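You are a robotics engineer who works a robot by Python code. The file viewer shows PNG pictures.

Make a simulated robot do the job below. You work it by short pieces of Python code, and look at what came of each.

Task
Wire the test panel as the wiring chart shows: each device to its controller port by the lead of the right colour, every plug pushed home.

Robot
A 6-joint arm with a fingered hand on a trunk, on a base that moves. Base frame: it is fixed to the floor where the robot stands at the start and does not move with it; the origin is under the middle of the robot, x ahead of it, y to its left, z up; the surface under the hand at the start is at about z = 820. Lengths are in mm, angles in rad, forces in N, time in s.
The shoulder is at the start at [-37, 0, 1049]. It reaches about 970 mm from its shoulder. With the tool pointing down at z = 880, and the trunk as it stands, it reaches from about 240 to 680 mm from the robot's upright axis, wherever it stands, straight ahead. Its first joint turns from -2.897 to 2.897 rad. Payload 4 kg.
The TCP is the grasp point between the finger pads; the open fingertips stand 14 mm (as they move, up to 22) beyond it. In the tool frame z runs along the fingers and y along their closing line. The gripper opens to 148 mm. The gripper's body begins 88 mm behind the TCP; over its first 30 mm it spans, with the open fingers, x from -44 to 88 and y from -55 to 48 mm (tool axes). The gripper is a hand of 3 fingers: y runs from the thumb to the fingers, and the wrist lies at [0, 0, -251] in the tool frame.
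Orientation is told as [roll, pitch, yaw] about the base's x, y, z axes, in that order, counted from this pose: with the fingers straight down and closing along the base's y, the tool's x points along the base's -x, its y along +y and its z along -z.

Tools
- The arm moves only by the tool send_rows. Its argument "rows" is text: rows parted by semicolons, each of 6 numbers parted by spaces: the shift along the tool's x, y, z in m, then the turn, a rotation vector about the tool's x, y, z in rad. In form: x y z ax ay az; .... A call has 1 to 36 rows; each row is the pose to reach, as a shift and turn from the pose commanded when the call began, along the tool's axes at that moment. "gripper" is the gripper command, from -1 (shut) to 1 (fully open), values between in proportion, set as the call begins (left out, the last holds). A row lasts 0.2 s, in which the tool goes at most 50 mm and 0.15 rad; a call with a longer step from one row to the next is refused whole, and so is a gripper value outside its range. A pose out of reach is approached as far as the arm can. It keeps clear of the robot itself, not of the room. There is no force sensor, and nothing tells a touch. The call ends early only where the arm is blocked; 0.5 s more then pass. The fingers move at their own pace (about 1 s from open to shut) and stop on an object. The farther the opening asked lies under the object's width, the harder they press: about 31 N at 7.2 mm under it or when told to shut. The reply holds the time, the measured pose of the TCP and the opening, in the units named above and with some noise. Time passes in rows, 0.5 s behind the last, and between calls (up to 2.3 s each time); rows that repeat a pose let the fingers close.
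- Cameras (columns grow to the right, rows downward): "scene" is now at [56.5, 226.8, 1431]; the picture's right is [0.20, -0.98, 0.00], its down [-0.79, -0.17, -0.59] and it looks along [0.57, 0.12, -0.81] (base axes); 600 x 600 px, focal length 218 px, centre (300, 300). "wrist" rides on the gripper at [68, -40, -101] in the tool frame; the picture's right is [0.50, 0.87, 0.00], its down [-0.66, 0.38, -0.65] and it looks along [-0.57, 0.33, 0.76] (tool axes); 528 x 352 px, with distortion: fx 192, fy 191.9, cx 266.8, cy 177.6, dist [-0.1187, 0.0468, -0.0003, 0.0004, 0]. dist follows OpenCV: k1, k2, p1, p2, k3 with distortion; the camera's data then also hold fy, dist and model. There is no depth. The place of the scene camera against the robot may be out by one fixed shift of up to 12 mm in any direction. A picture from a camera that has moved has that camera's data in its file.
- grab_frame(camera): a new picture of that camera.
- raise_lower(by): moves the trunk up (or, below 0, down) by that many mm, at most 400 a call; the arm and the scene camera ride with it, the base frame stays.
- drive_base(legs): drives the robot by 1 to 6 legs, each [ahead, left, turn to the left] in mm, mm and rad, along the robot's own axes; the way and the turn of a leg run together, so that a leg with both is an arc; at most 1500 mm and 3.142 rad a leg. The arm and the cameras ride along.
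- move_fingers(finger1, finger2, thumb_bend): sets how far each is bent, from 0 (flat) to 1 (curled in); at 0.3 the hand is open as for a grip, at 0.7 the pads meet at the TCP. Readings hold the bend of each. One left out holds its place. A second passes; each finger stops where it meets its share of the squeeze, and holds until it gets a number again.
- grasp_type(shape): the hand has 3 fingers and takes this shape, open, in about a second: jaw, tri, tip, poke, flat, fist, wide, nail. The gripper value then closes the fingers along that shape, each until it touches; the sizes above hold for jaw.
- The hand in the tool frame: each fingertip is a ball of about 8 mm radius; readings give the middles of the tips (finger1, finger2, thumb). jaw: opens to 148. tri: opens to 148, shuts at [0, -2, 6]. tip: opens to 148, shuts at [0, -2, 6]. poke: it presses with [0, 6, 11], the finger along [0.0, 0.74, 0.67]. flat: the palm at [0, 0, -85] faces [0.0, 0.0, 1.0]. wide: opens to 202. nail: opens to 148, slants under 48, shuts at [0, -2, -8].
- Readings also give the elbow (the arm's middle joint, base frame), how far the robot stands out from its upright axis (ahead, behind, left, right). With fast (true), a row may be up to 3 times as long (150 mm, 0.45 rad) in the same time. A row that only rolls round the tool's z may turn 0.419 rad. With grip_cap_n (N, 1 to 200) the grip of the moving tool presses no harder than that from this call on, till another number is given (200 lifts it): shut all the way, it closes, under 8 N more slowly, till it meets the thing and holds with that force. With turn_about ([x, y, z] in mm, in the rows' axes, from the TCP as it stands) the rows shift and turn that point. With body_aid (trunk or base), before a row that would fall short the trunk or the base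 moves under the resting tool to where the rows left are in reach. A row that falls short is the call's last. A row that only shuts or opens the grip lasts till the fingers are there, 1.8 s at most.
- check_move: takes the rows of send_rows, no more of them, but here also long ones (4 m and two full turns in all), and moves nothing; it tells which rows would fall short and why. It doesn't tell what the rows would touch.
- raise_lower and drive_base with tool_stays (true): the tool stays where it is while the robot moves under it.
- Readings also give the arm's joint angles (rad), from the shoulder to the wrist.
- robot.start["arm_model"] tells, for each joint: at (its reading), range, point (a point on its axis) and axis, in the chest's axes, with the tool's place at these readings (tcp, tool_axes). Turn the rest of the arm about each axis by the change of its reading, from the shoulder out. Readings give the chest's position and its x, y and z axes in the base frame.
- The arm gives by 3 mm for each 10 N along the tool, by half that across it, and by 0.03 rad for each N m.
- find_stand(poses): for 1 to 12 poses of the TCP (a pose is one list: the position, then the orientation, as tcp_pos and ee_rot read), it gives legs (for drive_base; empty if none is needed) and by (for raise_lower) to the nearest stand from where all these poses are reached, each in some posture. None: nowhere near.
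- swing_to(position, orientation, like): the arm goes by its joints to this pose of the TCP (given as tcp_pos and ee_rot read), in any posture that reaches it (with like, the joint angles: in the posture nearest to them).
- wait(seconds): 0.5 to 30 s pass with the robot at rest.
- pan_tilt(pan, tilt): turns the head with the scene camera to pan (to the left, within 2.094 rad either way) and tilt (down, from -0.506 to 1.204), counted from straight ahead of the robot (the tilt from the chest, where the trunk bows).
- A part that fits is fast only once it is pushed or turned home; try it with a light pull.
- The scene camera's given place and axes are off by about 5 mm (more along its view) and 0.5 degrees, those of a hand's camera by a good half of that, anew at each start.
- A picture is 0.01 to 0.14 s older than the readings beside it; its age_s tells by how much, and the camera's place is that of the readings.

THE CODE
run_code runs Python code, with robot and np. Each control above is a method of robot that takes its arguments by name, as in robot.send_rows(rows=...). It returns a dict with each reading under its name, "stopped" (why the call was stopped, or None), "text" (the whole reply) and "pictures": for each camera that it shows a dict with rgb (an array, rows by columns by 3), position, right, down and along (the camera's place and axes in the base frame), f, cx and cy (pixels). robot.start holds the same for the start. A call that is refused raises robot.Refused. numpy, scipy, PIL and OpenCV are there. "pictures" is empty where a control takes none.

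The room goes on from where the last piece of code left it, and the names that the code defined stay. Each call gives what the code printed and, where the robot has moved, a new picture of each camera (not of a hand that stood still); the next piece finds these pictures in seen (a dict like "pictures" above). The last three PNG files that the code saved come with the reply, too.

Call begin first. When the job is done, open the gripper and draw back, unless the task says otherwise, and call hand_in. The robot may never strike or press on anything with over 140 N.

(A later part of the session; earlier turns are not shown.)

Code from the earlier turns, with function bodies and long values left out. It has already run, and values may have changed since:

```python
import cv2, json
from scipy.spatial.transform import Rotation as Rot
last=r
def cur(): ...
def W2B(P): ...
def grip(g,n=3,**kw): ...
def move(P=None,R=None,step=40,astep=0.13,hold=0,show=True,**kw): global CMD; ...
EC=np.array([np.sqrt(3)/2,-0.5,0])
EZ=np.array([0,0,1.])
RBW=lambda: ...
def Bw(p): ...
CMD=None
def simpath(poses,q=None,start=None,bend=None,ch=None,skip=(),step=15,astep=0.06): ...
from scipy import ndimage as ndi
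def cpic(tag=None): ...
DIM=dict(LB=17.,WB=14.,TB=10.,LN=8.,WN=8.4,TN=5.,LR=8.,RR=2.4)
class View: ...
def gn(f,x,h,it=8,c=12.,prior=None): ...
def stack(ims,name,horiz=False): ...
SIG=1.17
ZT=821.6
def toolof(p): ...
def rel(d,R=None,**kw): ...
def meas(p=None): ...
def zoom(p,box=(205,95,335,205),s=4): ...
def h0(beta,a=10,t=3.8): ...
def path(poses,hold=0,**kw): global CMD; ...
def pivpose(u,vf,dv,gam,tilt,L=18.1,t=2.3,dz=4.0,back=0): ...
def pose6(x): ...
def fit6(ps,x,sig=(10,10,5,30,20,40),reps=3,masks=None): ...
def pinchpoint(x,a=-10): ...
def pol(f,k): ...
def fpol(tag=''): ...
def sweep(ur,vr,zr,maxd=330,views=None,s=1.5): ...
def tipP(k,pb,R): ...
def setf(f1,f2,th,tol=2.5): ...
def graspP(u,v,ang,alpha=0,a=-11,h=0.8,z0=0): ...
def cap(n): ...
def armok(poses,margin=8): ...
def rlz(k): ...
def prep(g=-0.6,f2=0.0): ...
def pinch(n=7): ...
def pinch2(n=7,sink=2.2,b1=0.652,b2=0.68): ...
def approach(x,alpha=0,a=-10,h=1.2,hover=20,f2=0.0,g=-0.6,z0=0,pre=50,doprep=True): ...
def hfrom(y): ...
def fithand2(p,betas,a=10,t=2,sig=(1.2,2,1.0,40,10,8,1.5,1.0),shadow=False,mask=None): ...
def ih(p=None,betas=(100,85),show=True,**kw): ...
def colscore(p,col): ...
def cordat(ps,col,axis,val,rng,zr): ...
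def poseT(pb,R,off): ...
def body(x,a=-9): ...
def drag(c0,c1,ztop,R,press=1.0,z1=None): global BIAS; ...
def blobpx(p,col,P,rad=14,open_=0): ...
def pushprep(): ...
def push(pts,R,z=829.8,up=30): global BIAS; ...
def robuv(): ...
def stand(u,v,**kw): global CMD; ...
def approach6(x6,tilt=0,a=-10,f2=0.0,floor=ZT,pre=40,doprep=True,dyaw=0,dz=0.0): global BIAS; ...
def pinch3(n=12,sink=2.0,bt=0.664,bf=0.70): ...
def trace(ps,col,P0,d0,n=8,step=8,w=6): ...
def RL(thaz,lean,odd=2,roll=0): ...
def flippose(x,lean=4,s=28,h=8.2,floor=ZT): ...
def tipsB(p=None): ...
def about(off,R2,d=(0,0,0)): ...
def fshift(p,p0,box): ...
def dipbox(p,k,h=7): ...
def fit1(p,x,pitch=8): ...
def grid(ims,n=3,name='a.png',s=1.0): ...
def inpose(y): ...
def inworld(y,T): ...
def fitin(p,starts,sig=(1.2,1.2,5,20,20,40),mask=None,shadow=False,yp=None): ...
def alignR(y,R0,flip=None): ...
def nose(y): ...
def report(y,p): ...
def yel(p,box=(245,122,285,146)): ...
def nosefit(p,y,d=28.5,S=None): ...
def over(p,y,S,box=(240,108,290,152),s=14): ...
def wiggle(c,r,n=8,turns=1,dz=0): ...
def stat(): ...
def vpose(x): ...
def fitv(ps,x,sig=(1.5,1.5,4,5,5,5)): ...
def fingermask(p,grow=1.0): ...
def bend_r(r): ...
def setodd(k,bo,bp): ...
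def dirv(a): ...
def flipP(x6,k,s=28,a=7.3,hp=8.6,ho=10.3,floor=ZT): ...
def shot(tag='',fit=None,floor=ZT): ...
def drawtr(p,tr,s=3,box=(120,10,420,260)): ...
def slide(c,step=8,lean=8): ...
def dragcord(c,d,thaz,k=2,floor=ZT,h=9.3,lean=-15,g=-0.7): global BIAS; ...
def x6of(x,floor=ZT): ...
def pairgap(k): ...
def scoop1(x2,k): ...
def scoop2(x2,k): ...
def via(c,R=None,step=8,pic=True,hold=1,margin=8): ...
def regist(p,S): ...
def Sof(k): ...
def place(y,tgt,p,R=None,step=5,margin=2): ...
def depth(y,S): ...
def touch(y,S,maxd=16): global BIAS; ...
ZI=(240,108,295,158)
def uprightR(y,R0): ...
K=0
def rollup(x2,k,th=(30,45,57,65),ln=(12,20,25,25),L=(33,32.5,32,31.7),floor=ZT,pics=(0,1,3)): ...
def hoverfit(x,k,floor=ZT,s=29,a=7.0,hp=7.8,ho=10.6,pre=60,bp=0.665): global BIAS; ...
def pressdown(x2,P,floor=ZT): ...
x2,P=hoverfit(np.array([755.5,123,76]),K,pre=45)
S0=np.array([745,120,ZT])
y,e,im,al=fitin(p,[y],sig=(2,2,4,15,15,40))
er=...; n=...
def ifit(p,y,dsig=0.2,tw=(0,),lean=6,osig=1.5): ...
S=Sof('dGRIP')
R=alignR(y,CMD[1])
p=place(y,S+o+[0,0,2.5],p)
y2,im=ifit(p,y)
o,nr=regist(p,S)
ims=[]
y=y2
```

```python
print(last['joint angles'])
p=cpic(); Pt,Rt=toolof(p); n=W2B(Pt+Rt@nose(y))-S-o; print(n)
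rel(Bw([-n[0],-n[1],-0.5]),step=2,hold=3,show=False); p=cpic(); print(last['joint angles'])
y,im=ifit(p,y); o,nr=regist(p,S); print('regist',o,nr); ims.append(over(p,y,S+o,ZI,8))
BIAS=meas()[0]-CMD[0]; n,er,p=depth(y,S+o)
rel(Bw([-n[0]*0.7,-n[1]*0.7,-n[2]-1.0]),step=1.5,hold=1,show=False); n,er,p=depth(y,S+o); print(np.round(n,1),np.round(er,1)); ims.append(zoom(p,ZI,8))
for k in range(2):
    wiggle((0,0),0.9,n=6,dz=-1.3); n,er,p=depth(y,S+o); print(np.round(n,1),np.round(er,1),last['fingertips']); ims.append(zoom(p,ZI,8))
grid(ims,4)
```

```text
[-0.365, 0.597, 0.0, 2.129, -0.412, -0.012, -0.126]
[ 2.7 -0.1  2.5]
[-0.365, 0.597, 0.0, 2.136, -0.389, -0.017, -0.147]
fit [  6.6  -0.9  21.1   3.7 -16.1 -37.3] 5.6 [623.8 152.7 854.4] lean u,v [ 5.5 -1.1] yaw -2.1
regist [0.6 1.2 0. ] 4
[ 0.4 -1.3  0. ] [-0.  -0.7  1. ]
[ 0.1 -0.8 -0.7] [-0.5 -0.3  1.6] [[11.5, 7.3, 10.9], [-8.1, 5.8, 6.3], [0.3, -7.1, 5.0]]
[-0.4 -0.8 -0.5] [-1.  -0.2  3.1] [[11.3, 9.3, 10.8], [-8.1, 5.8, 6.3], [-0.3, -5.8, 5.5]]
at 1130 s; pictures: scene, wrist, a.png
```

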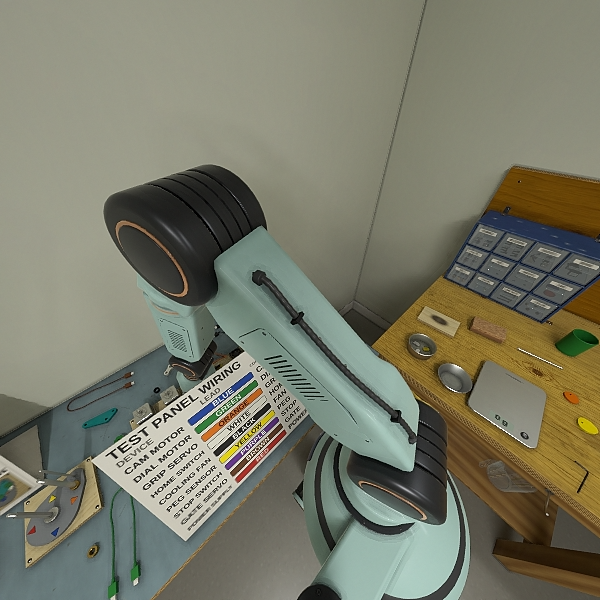

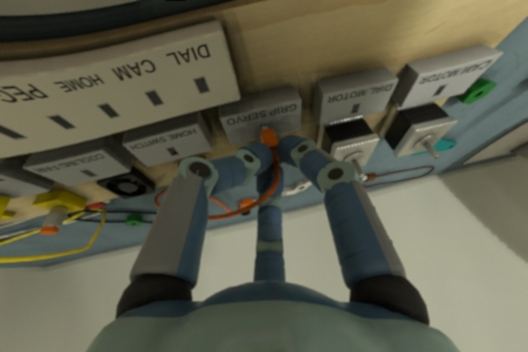

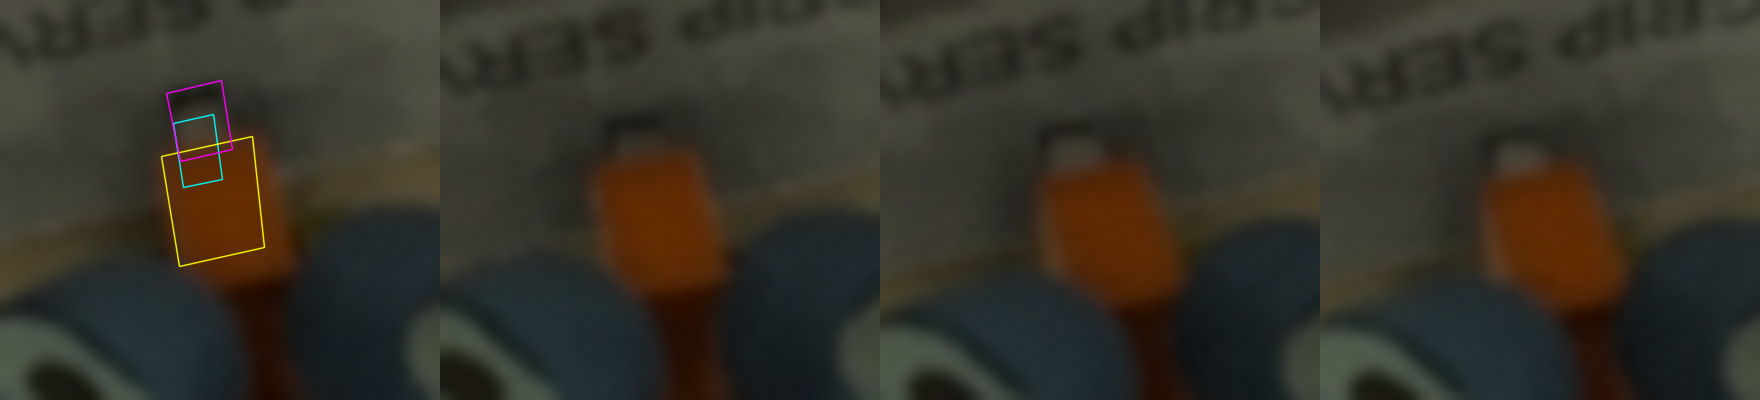

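```python
rel([0,0,1.5],hold=2,show=False); p=cpic()
y3,e,im,al=fitin(p,[y+[0,0,dd,a,0,0] for dd in (-2,0) for a in (-8,0)],sig=(3,3,2,12,12,15)); print(al); print(report(y3,p),regist(p,S),last['fingertips'])
stack([cv2.resize(im,None,fx=2,fy=2),np.clip(zoom(p,(230,110,310,190),12).astype(float)*1.8,0,255).astype(np.uint8)],'a.png')
```

```text
[(np.float64(3.4), [6.3, -0.9, 18.3, 1.0, -17.5, -31.4]), (np.float64(3.4), [6.2, -0.8, 18.6, 1.3, -17.5, -31.6]), (np.float64(3.7), [6.9, -1.2, 21.5, -5.2, -11.3, -31.6]), (np.float64(3.7), [7.1, -1.4, 21.3, -5.7, -11.0, -31.7])]
(array([621.7, 151.3, 855.6]), 'lean u,v', array([ 6.8, -4. ]), 'yaw', np.float64(-8.3)) (array([ 1.4, -0.7,  0. ]), 4) [[10.9, 8.0, 10.9], [-8.1, 5.8, 6.3], [-0.3, -5.8, 5.5]]
at 1131 s; pictures: scene, wrist, a.png
```

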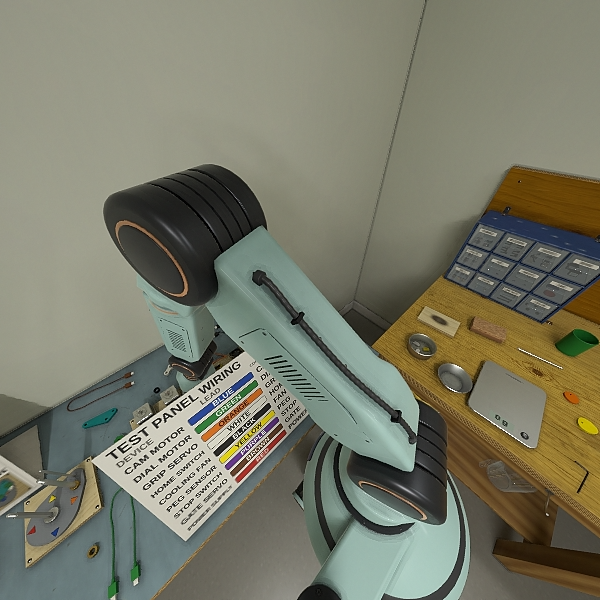

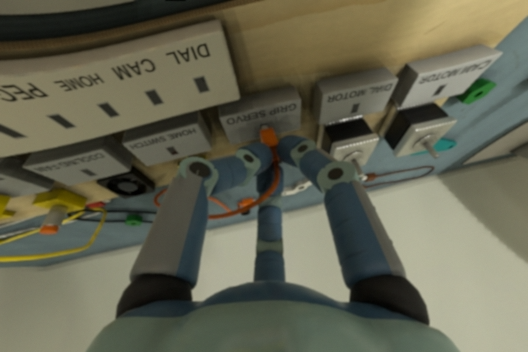

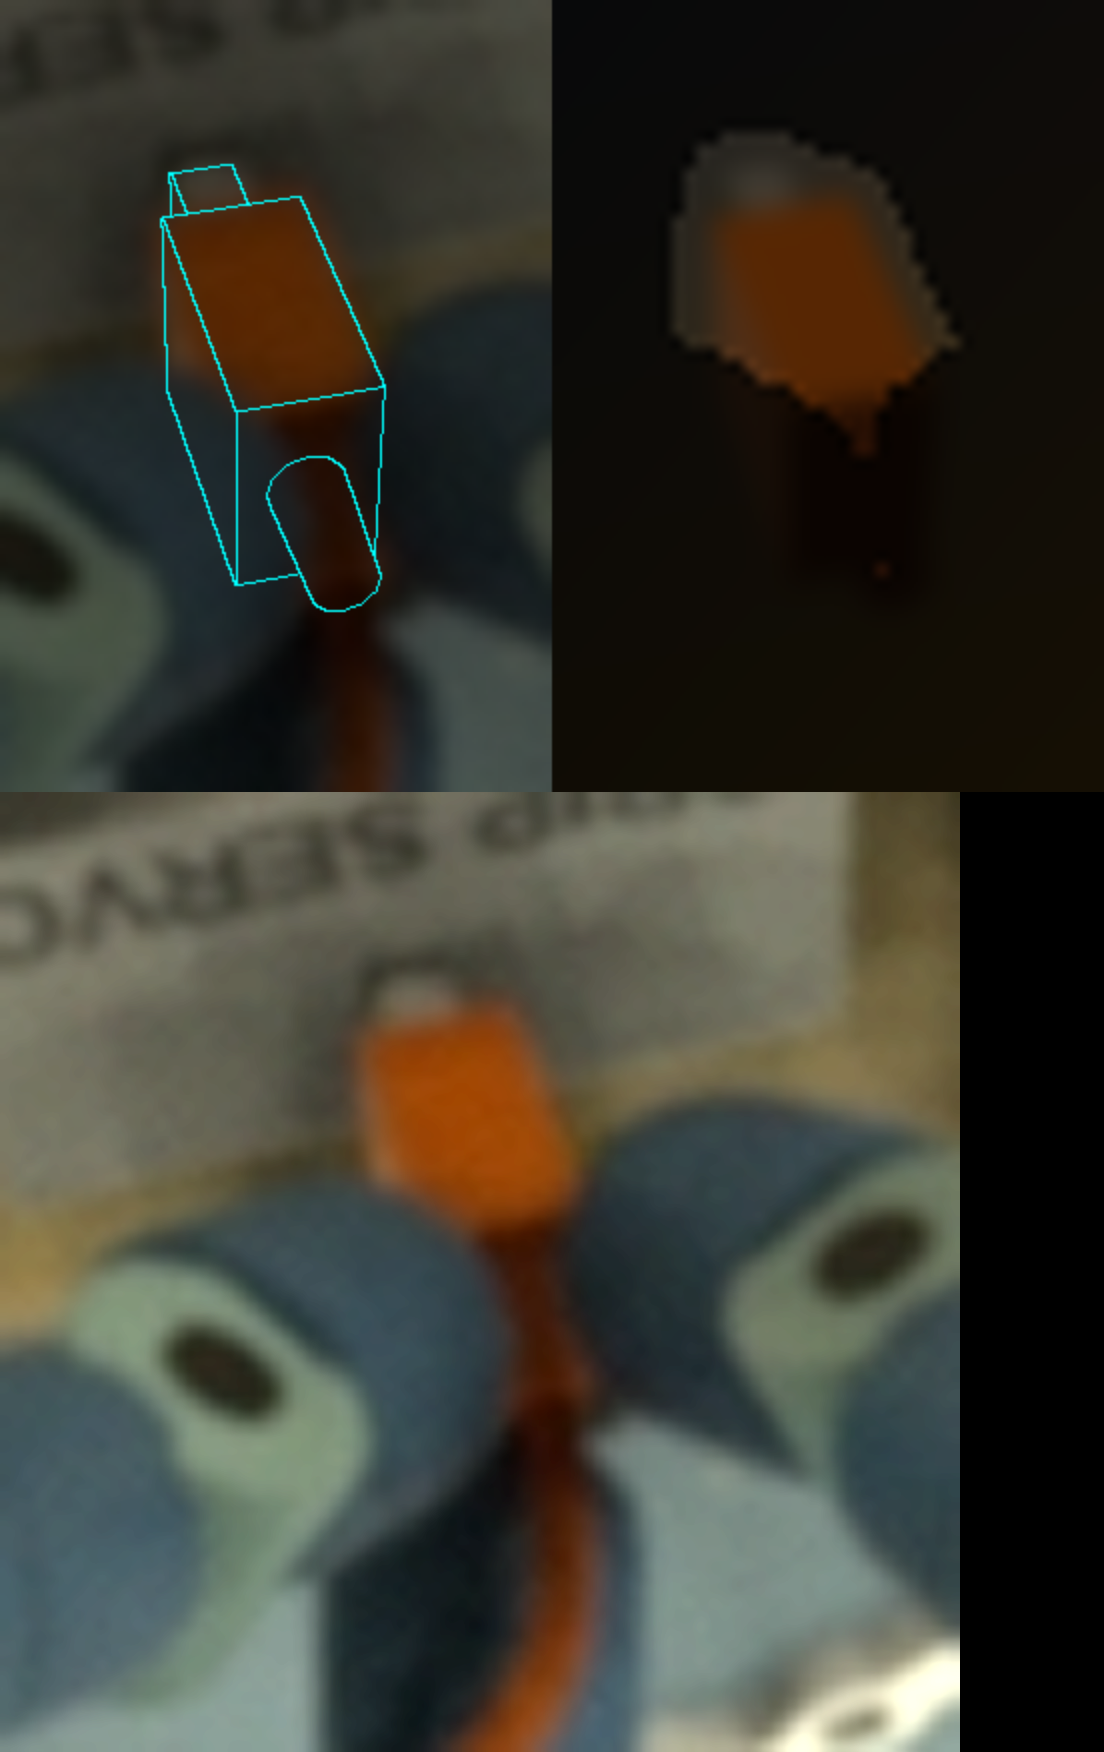

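```python
ims=[]
def bright(im,g=1.7): return np.clip(im.astype(float)*g,0,255).astype(np.uint8)
def pic(p): ims.append(bright(zoom(p,(235,110,305,180),6)))
rel(Bw([3.5,-2,-1.2]),step=1.2,hold=1,show=False); n,er,p=depth(y,S); print(np.round(n,1),np.round(er,1),last['fingertips']); pic(p)
for k in range(7):
    rel([0,0,-1.5],hold=1,show=False); n,er,p=depth(y,S); print(np.round(n,1),np.round(er,1),last['fingertips']); pic(p)
    if er[2]>7.5: break
grid(ims,4)
```

```text
[ 3.4 -0.2 -1.3] [-1.4  1.3  2. ] [[11.2, 8.2, 10.4], [-8.1, 5.8, 6.3], [-0.3, -5.8, 5.5]]
[ 3.2 -1.  -2.6] [-1.6  0.4  2.2] [[11.8, 9.4, 10.7], [-8.1, 5.8, 6.3], [-0.3, -5.8, 5.5]]
[ 3.9 -0.5 -3.9] [-0.7  0.9  2.4] [[11.4, 8.0, 11.6], [-7.4, 2.9, 6.0], [0.2, -10.3, 6.7]]
[ 4.1 -1.5 -7.1] [-0.6 -0.   0.7] [[12.6, 10.4, 11.8], [-6.4, 8.1, 6.9], [0.1, -2.9, 2.6]]
[ 3.3 -1.2 -8.8] [-1.3  0.3  0.5] [[12.9, 8.1, 11.9], [-8.3, 4.8, 6.0], [0.0, -10.8, 6.4]]
[ 3.9 -1.7 -9.6] [-0.8 -0.3  1.2] [[12.9, 9.1, 13.3], [-6.9, 6.9, 6.9], [0.1, -6.8, 5.1]]
[  4.6  -1.1 -10.7] [-0.1  0.4  1.6] [[13.0, 9.4, 12.7], [-7.7, 5.9, 6.8], [0.0, -5.1, 4.8]]
[  4.3  -1.6 -11.7] [-0.4 -0.3  2.1] [[13.0, 9.4, 12.7], [-7.7, 5.9, 6.8], [0.0, -5.1, 4.8]]
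at 1138 s; pictures: scene, wrist, a.png
```

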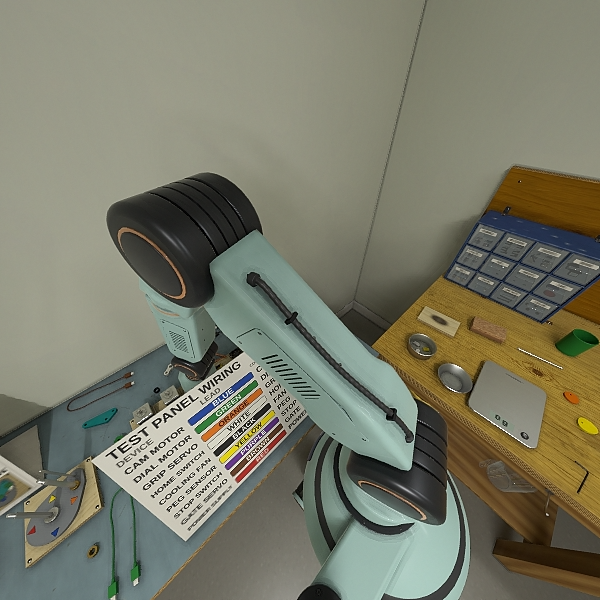

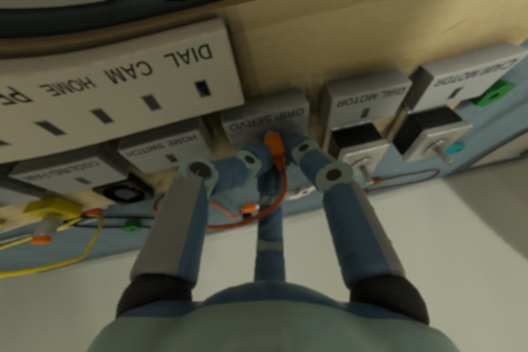

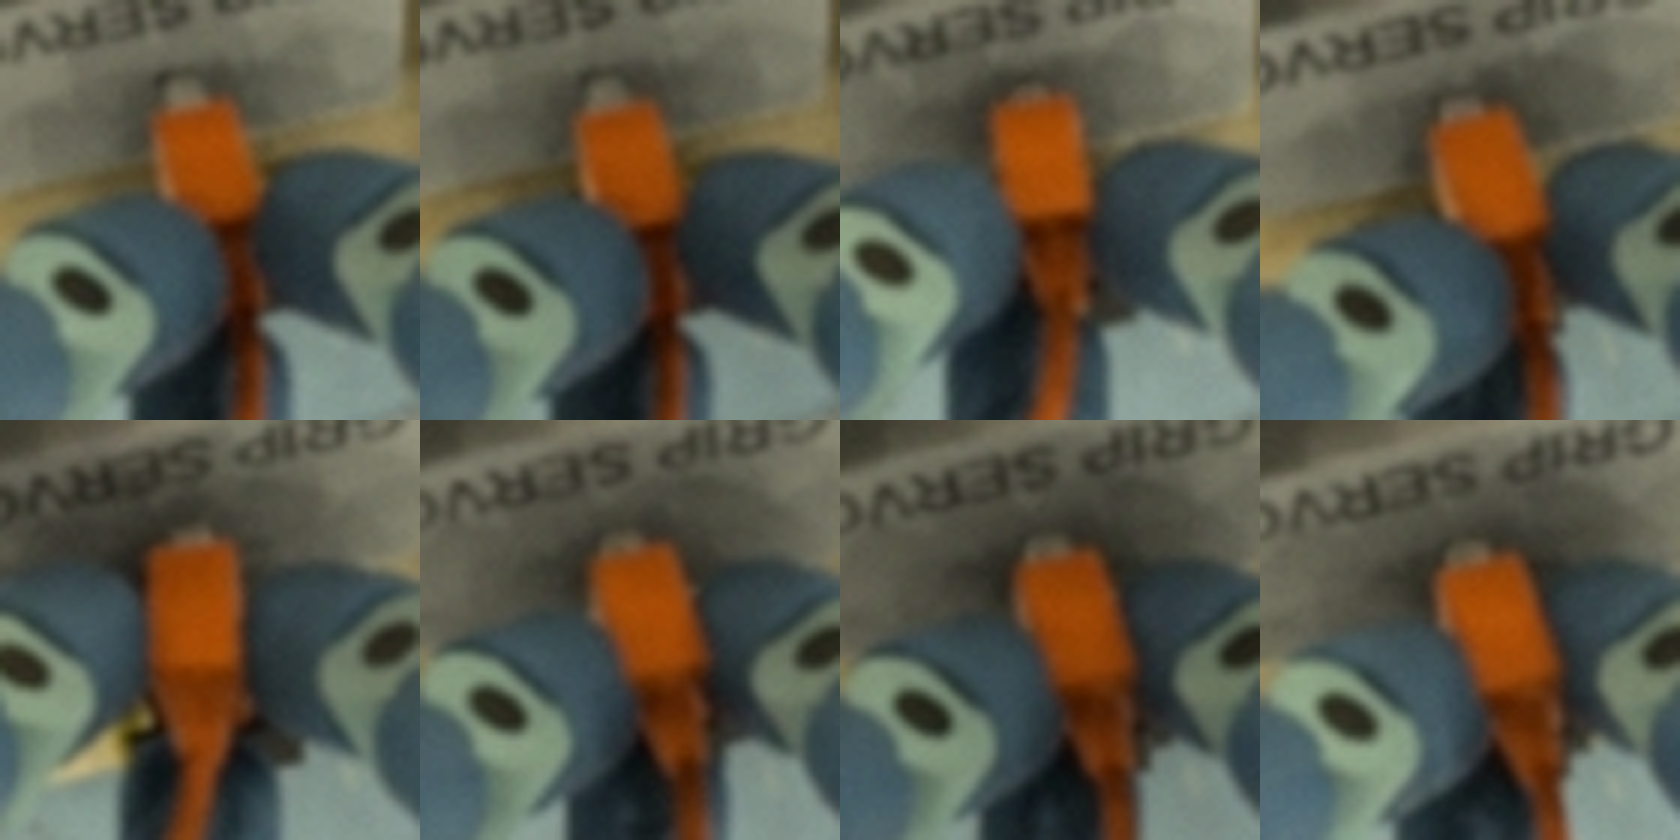

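```python
rel([0,0,1.5],hold=2,show=False); p=cpic(); o,nr=regist(p,S); print(o,nr)
for z0 in (2,5):
    x6,e,im=fitv([p],[*(S+o)[:2],S[2]+z0,0,0,0],sig=(0.4,0.4,4,5,6,6)); print(np.round(x6-np.r_[S+o,0,0,0],1),e)
stack([cv2.resize(im[0],None,fx=2,fy=2),bright(zoom(p,(230,110,310,190),12))],'a.png')
```

```text
[0.6 0.2 0. ] 4
[ 0.   0.2  7.2 -3.1 -6.2 -0.6] 3.274277742786863
[-0.1  0.2  7.5 -2.4 -6.2 -1.3] 3.2833673888293426
at 1138 s; pictures: scene, wrist, a.png
```

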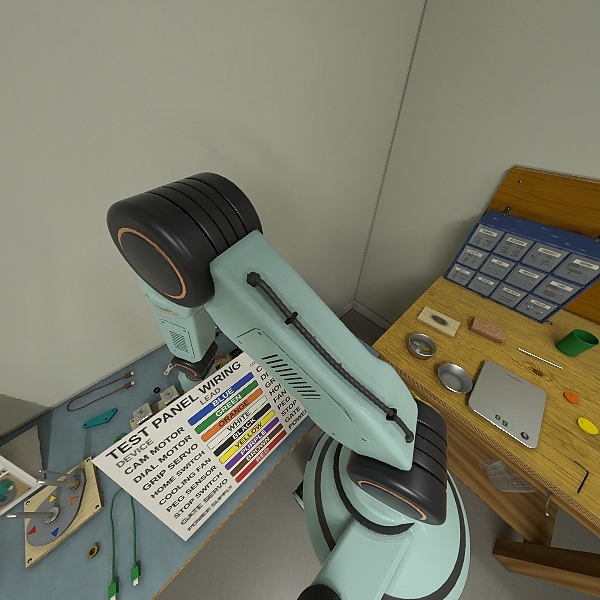

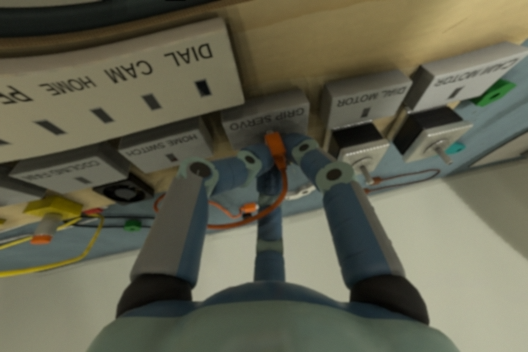

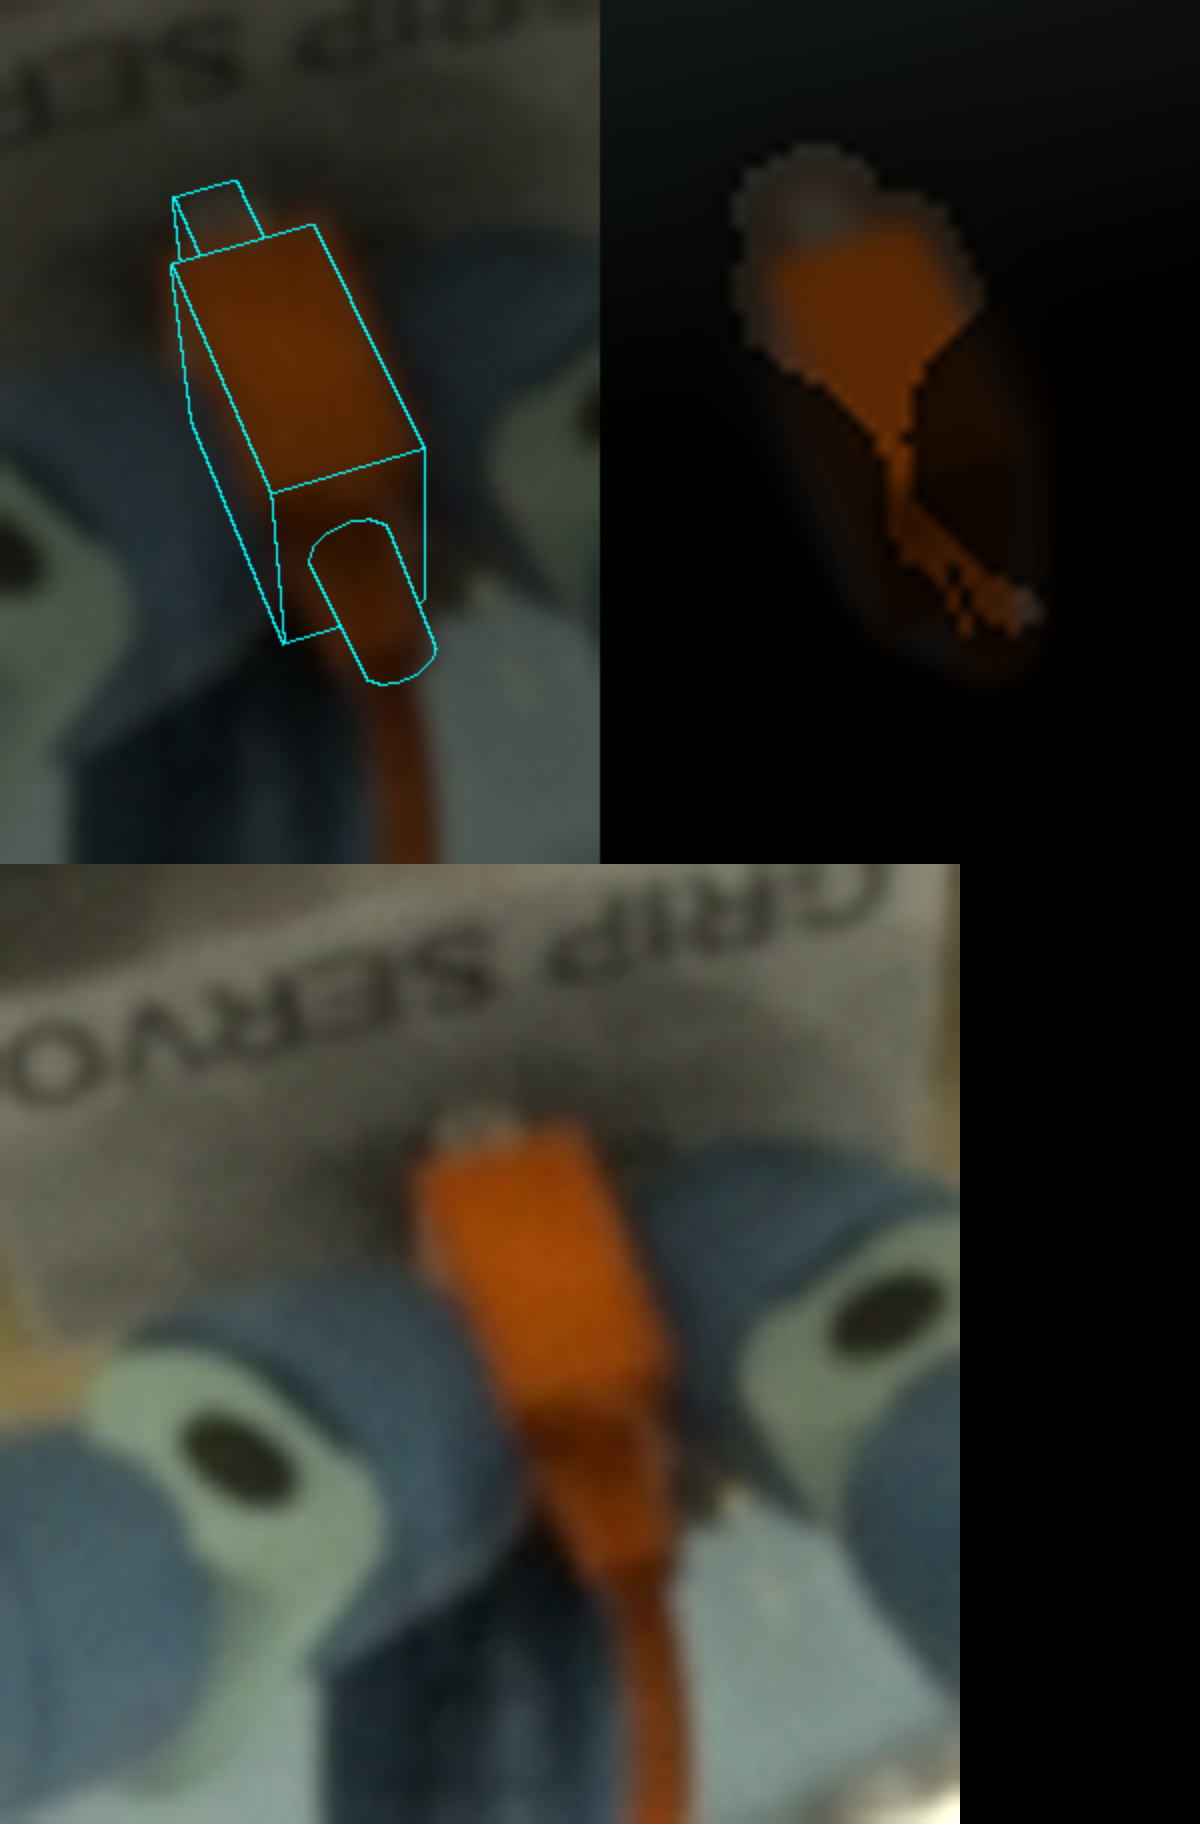

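```python
ims=[]
rel(Bw([0,-1.5,0]),hold=1,show=False)
grip(-1,5,grip_cap_n=26); n,er,p=depth(y,S); print(np.round(n,1),np.round(er,1),last['fingertips']); pic(p)
for k in range(3):
    rel([0,0,-1.5],hold=1,show=False); n,er,p=depth(y,S); print(np.round(n,1),np.round(er,1),last['fingertips']); pic(p)
grid(ims,4)
```

```text
[  2.8  -1.  -12.5] [-1.9  1.9 -0.2] [[10.5, 9.4, 12.0], [-5.8, 4.4, 5.8], [0.3, -5.3, 4.2]]
[  2.8  -0.9 -12.7] [-1.9  1.9  1.1] [[10.5, 9.4, 12.0], [-5.8, 4.4, 5.8], [0.3, -5.3, 4.2]]
[  3.9  -0.4 -12.4] [-0.8  2.5  2.9] [[10.5, 9.4, 12.0], [-5.8, 4.4, 5.8], [0.3, -5.3, 4.2]]
[  4.2  -1.1 -13.6] [-0.6  1.8  3.2] [[10.5, 9.4, 12.0], [-5.8, 4.4, 5.8], [-0.5, -5.1, 3.5]]
at 1142 s; pictures: scene, wrist, a.png
```

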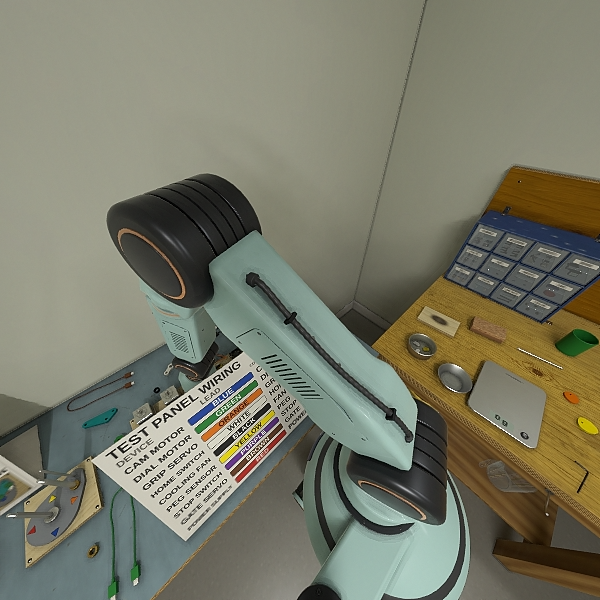

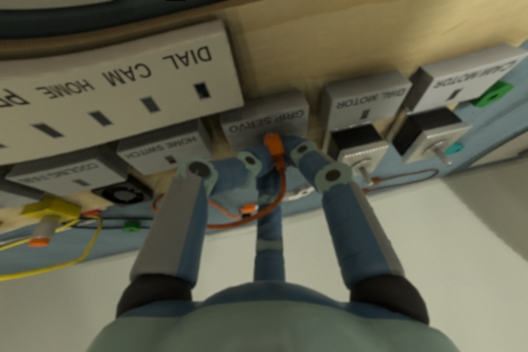

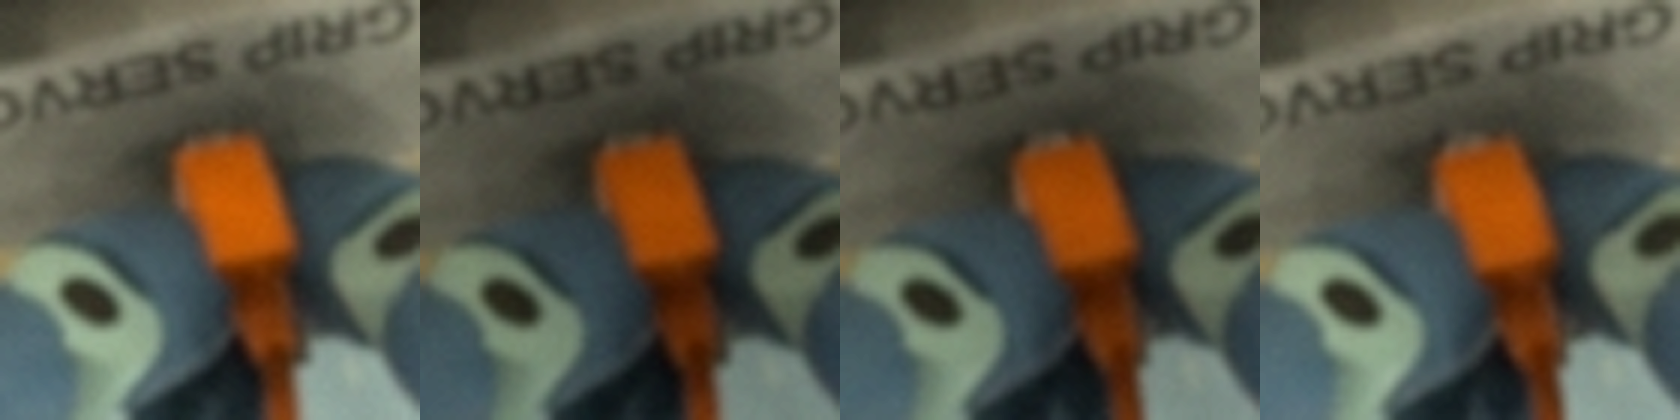

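```python
ims=[]
for k in range(6):
    rel(Bw([0.3,-0.4,-1.5]),hold=1,show=False); n,er,p=depth(y,S); print(np.round(n,1),np.round(er,1),np.round(tipsB(p)[:,2]-852.6,1),last['fingertips']); pic(p)
    if er[2]>7.5: break
grid(ims,3)
```

```text
[  4.6  -1.1 -14. ] [-0.6  2.1  4.3] [12.2 18.9 18.8] [[10.5, 9.4, 12.0], [-5.8, 4.4, 5.8], [0.1, -3.8, 2.0]]
[  4.   -0.7 -13.1] [-1.5  2.8  6.7] [13.1 19.8 19.8] [[10.5, 9.4, 12.0], [-5.8, 4.4, 5.8], [0.1, -3.8, 2.0]]
[  3.3  -0.6 -14.3] [-2.5  3.4  7. ] [13.5 17.7 18.5] [[9.9, 9.7, 10.5], [-6.3, 4.6, 6.9], [0.1, -3.8, 2.0]]
[  3.3  -0.7 -14.6] [-2.8  3.7  8.2] [13.2 18.6 18.2] [[9.9, 9.7, 10.5], [-5.0, 4.7, 5.4], [0.1, -3.8, 2.0]]
at 1145 s; pictures: scene, wrist, a.png
```

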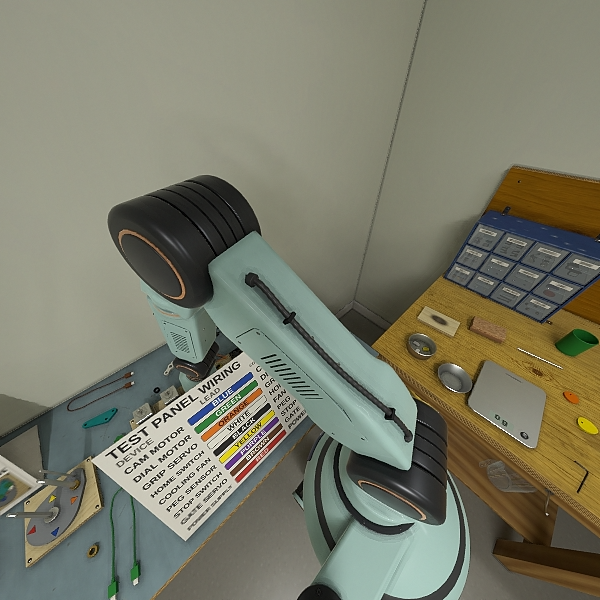

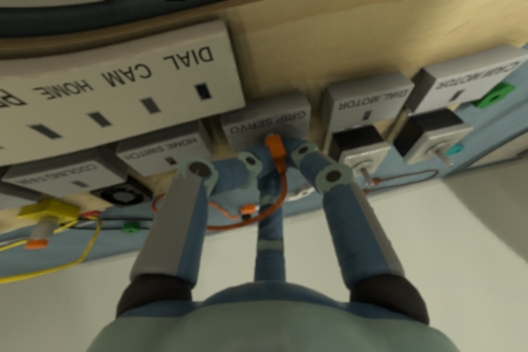

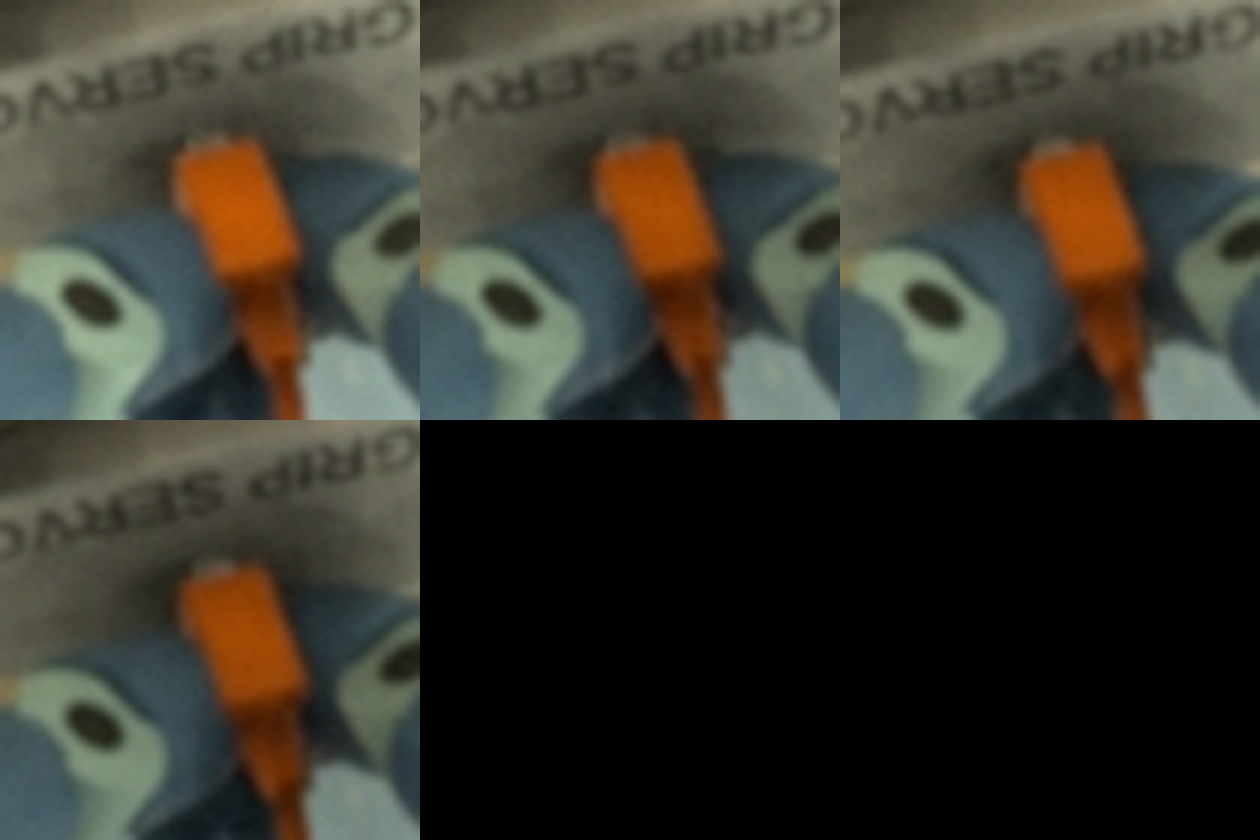

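```python
def fmask2(p):
    g=fingermask(p,2.5); im=cv2.GaussianBlur(p['rgb'].astype(np.float32),(0,0),0.7); r,gg,b=im[...,0],im[...,1],im[...,2]
    bl=(b>r*0.98+1)&~g|((gg>r*1.05)&~g)
    return ~ndi.binary_dilation(bl,iterations=1)
def fitv(ps,x,sig=(1.5,1.5,4,5,5,5),mk=fingermask,nosefix=True):
    xp=np.array(x,float); x=xp.copy(); ms=[mk(p) for p in ps]
    for rep in range(3):
        vs=[View(p,*vpose(x),mask=m,band=4 if rep==0 else 3,shadow=False) for p,m in zip(ps,ms)]
        x,e,H=gn(lambda x:np.concatenate([v.res(*vpose(x),DIM,SIG) for v in vs]),x,[.3,.3,.3,2,1.5,1.5],prior=(xp,25/np.array(sig,float)))
    return x,e,[v.show(*vpose(x),sig=SIG) for v in vs]
rel(Bw([-1.2,1.6,6.5]),step=3,hold=2,show=False); n,er,p=depth(y,S); print(n,er); o,nr=regist(p,S); print(o,nr)
for t in (-12,0,8):
    x6,e,im=fitv([p],[*(S+o)[:2]+[t*0.1,0.5],S[2]+6,0,-5,t],sig=(1,1,1.5,5,10,15),mk=fmask2); O,Rp=vpose(x6); print(np.round(x6-np.r_[S+o,0,0,0],1),round(e,2),'nose',np.round(W2B(O+Rp[:,0]*8.1)-S-o,1))
stack([bright(cv2.resize(im[0],None,fx=2,fy=2))],'a.png')
```

```text
[  2.8  -1.3 -13.6] [-2.   1.6  2.7]
[-0.1 -0.5  0. ] 4
[-1.5  0.2  7.2 -3.4 -4.3 -3.4] 4.3 nose [-1.  -0.4 -0.9]
[-0.7  0.3  6.5 -3.  -4.2 -3.2] 4.33 nose [-0.3 -0.3 -1.6]
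[ 0.3  0.3  5.5 -3.8 -4.6 -2.4] 4.39 nose [ 0.7 -0.4 -2.6]
at 1146 s; pictures: scene, wrist, a.png
```

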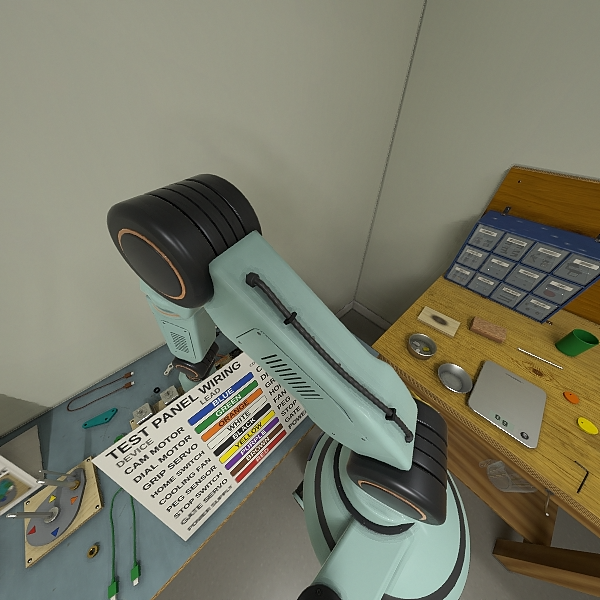

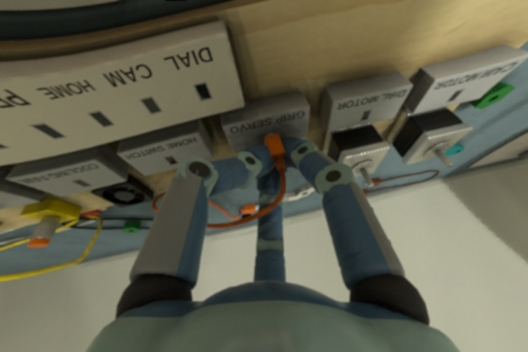

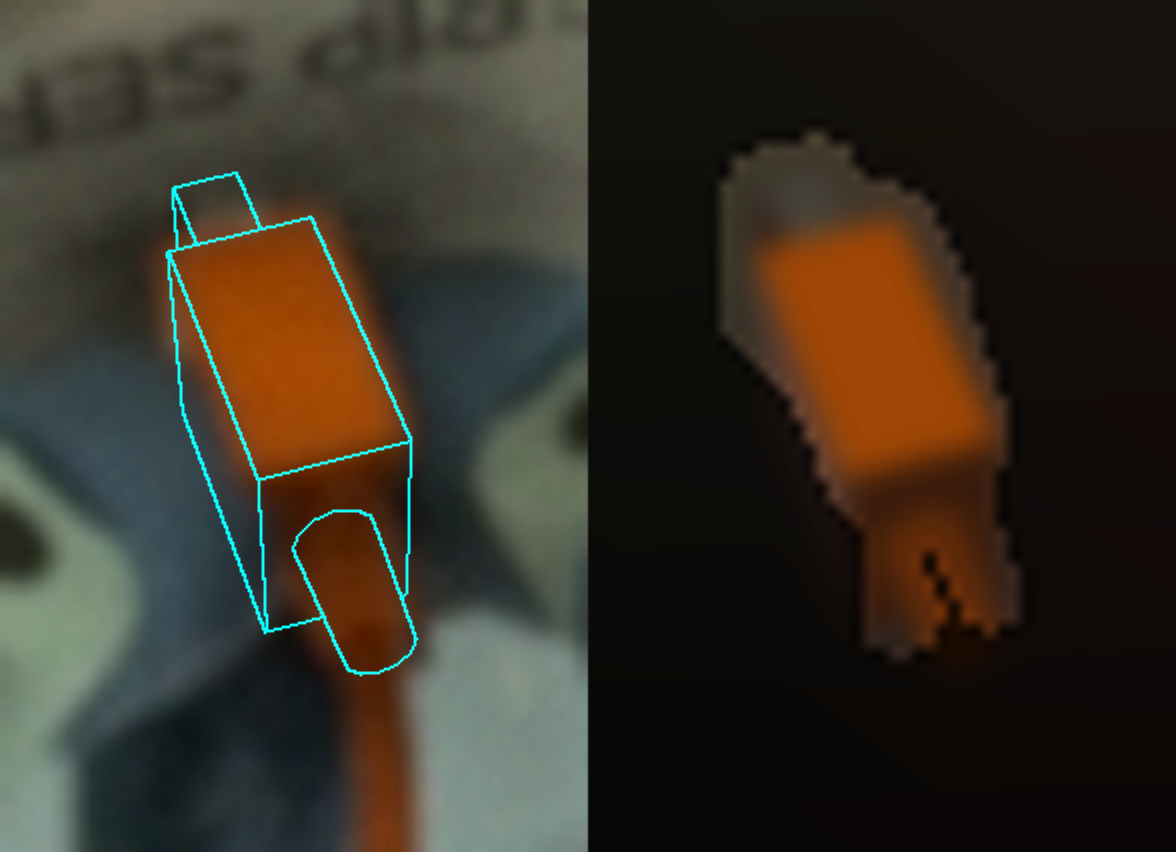

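```python
def y_from_world(O,Rp,T):
    Ot=T[1].T@(O-T[0]); Rt=T[1].T@Rp; a=Rt[:,0]; d=(Ot[2]-6)/a[2]; o=Ot-a*d
    ax=np.cross(EZ,a); rv=ax/max(np.linalg.norm(ax),1e-9)*np.degrees(np.arcsin(np.linalg.norm(ax))); w=Rot.from_rotvec(np.radians(rv)).inv().apply(Rt[:,1])
    return np.array([o[0],o[1],d,rv[1],-rv[0],(np.degrees(np.arctan2(w[1],w[0]))+90)%180-90])
def ifit(p,y,dsig=0.2,tw=(0,),lean=6,osig=1.5,mk=None):
    y,e,im,al=fitin(p,[np.array(y)+[0,0,0,0,0,t] for t in tw],yp=y,sig=(osig,osig,dsig,lean,lean,12),mask=(mk or fmask2)(p))
    print('fit',np.round(y,1),round(e,1),*report(y,p)); return y,im
x6[:3]=S+o+[-0.7,0.3,6.5]; y=y_from_world(*vpose(x6),toolof(p)); print(y)
rel([0,0,32],step=4,hold=1,show=False); p=cpic(); y,im=ifit(p,y,1)
stand(110,-30,tool_stays=True); print(last['joint angles']); p=cpic()
ims=[]
p=place(y,S+[0,14,6],p); y,im=ifit(p,y,1); print(last['joint angles']); pic(p)
y=touch(y,S); p=cpic(); y,im=ifit(p,y); o,nr=regist(p,S); print('regist',o,nr); pic(p)
p=place(y,S+o+[0,0,2.5],p); y2,im=ifit(p,y); o,nr=regist(p,S); print('regist',o,nr); ims.append(bright(over(p,y,S+o,(235,110,305,180),6))); pic(p)
grid(ims,4)
```

```text
[  8.1   0.    9.1   4.1 -21.  -35.6]
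["out of reach, approached as far as the arm can: row 7 (row 7: the arm can't take that pose from this posture; short by 3.0 mm and 0.0 rad)"]
fit [  8.2  -2.1   9.4  12.   -8.8 -38.1] 12.4 [622.2 153.1 873.1] lean u,v [4.  9.2] yaw 0.3
stand [162.8 -38.9   0.2] None ['cut short: leg 1']
[-0.36, 0.585, 0.0, 2.128, -0.314, 0.0, -0.229]
Traceback (most recent call last):
  File "code165", line 12, in <module>
    p=place(y,S+[0,14,6],p); y,im=ifit(p,y,1); print(last['joint angles']); pic(p)
  File "code143", line 18, in place
    R=alignR(y,CMD[1]) if R is None else R; Pt,Rt=toolof(p); n=W2B(Pt+Rt@nose(y)); n[2]=W2B(meas(p)[0]+Rt@nose(y))[2]
               ~~~^^^
TypeError: 'NoneType' object is not subscriptable
at 1150 s; pictures: scene, wrist
```

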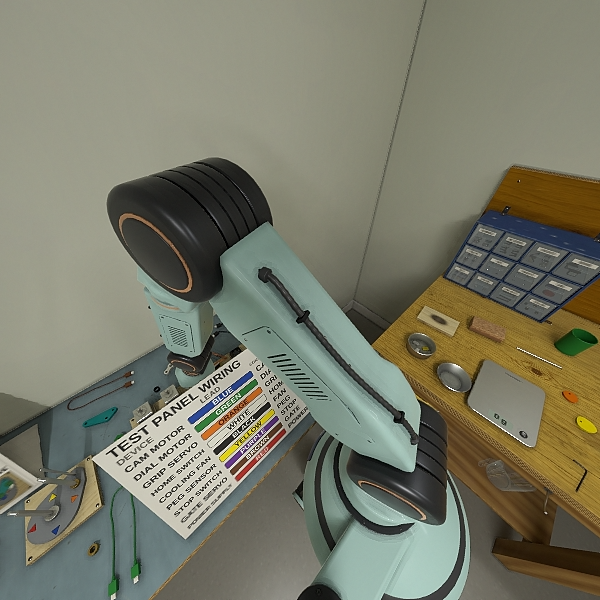

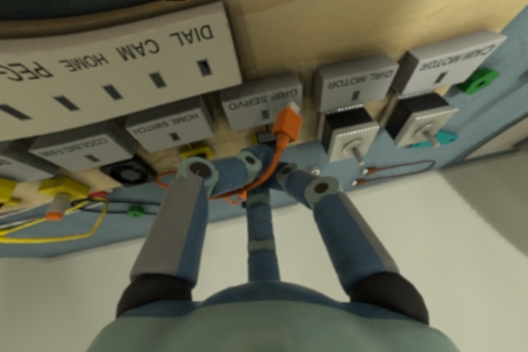

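```python
print(last['fingertips'],last['joint angles']); p=cpic(); a=zoom(p,(200,85,340,225),6)
P,R=cur(); R2=Rot.from_rotvec(Bw([0,1,0])*np.radians(16)).as_matrix()@R
r=move(*about([0,0,6],R2,Bw([10,0,25])),step=5,astep=0.04,hold=2); p=cpic(); print(last['fingertips'])
stack([a,zoom(p,(200,85,340,225),6)],'a.png',True)
```

```text
[[-9.8, 7.6, 2.3], [-7.3, -5.4, 2.8], [0.3, -5.3, 4.1]] [-0.36, 0.585, 0.0, 2.128, -0.314, 0.0, -0.229]
t 1152.4 tcp [598.8, 263.7, 923.8] rot [0.149, 0.052, -0.503] w 0.1 q [-0.304, 0.609, 0.0, 1.868, 0.215, 0.51, -0.757] stop None
  err [-0.3  1.5  1.2] [ 2.  1. -0.] mrad
[[-9.8, 7.6, 2.3], [-7.2, -7.5, 3.5], [0.3, -5.3, 4.1]]
at 1153 s; pictures: scene, wrist, a.png
```

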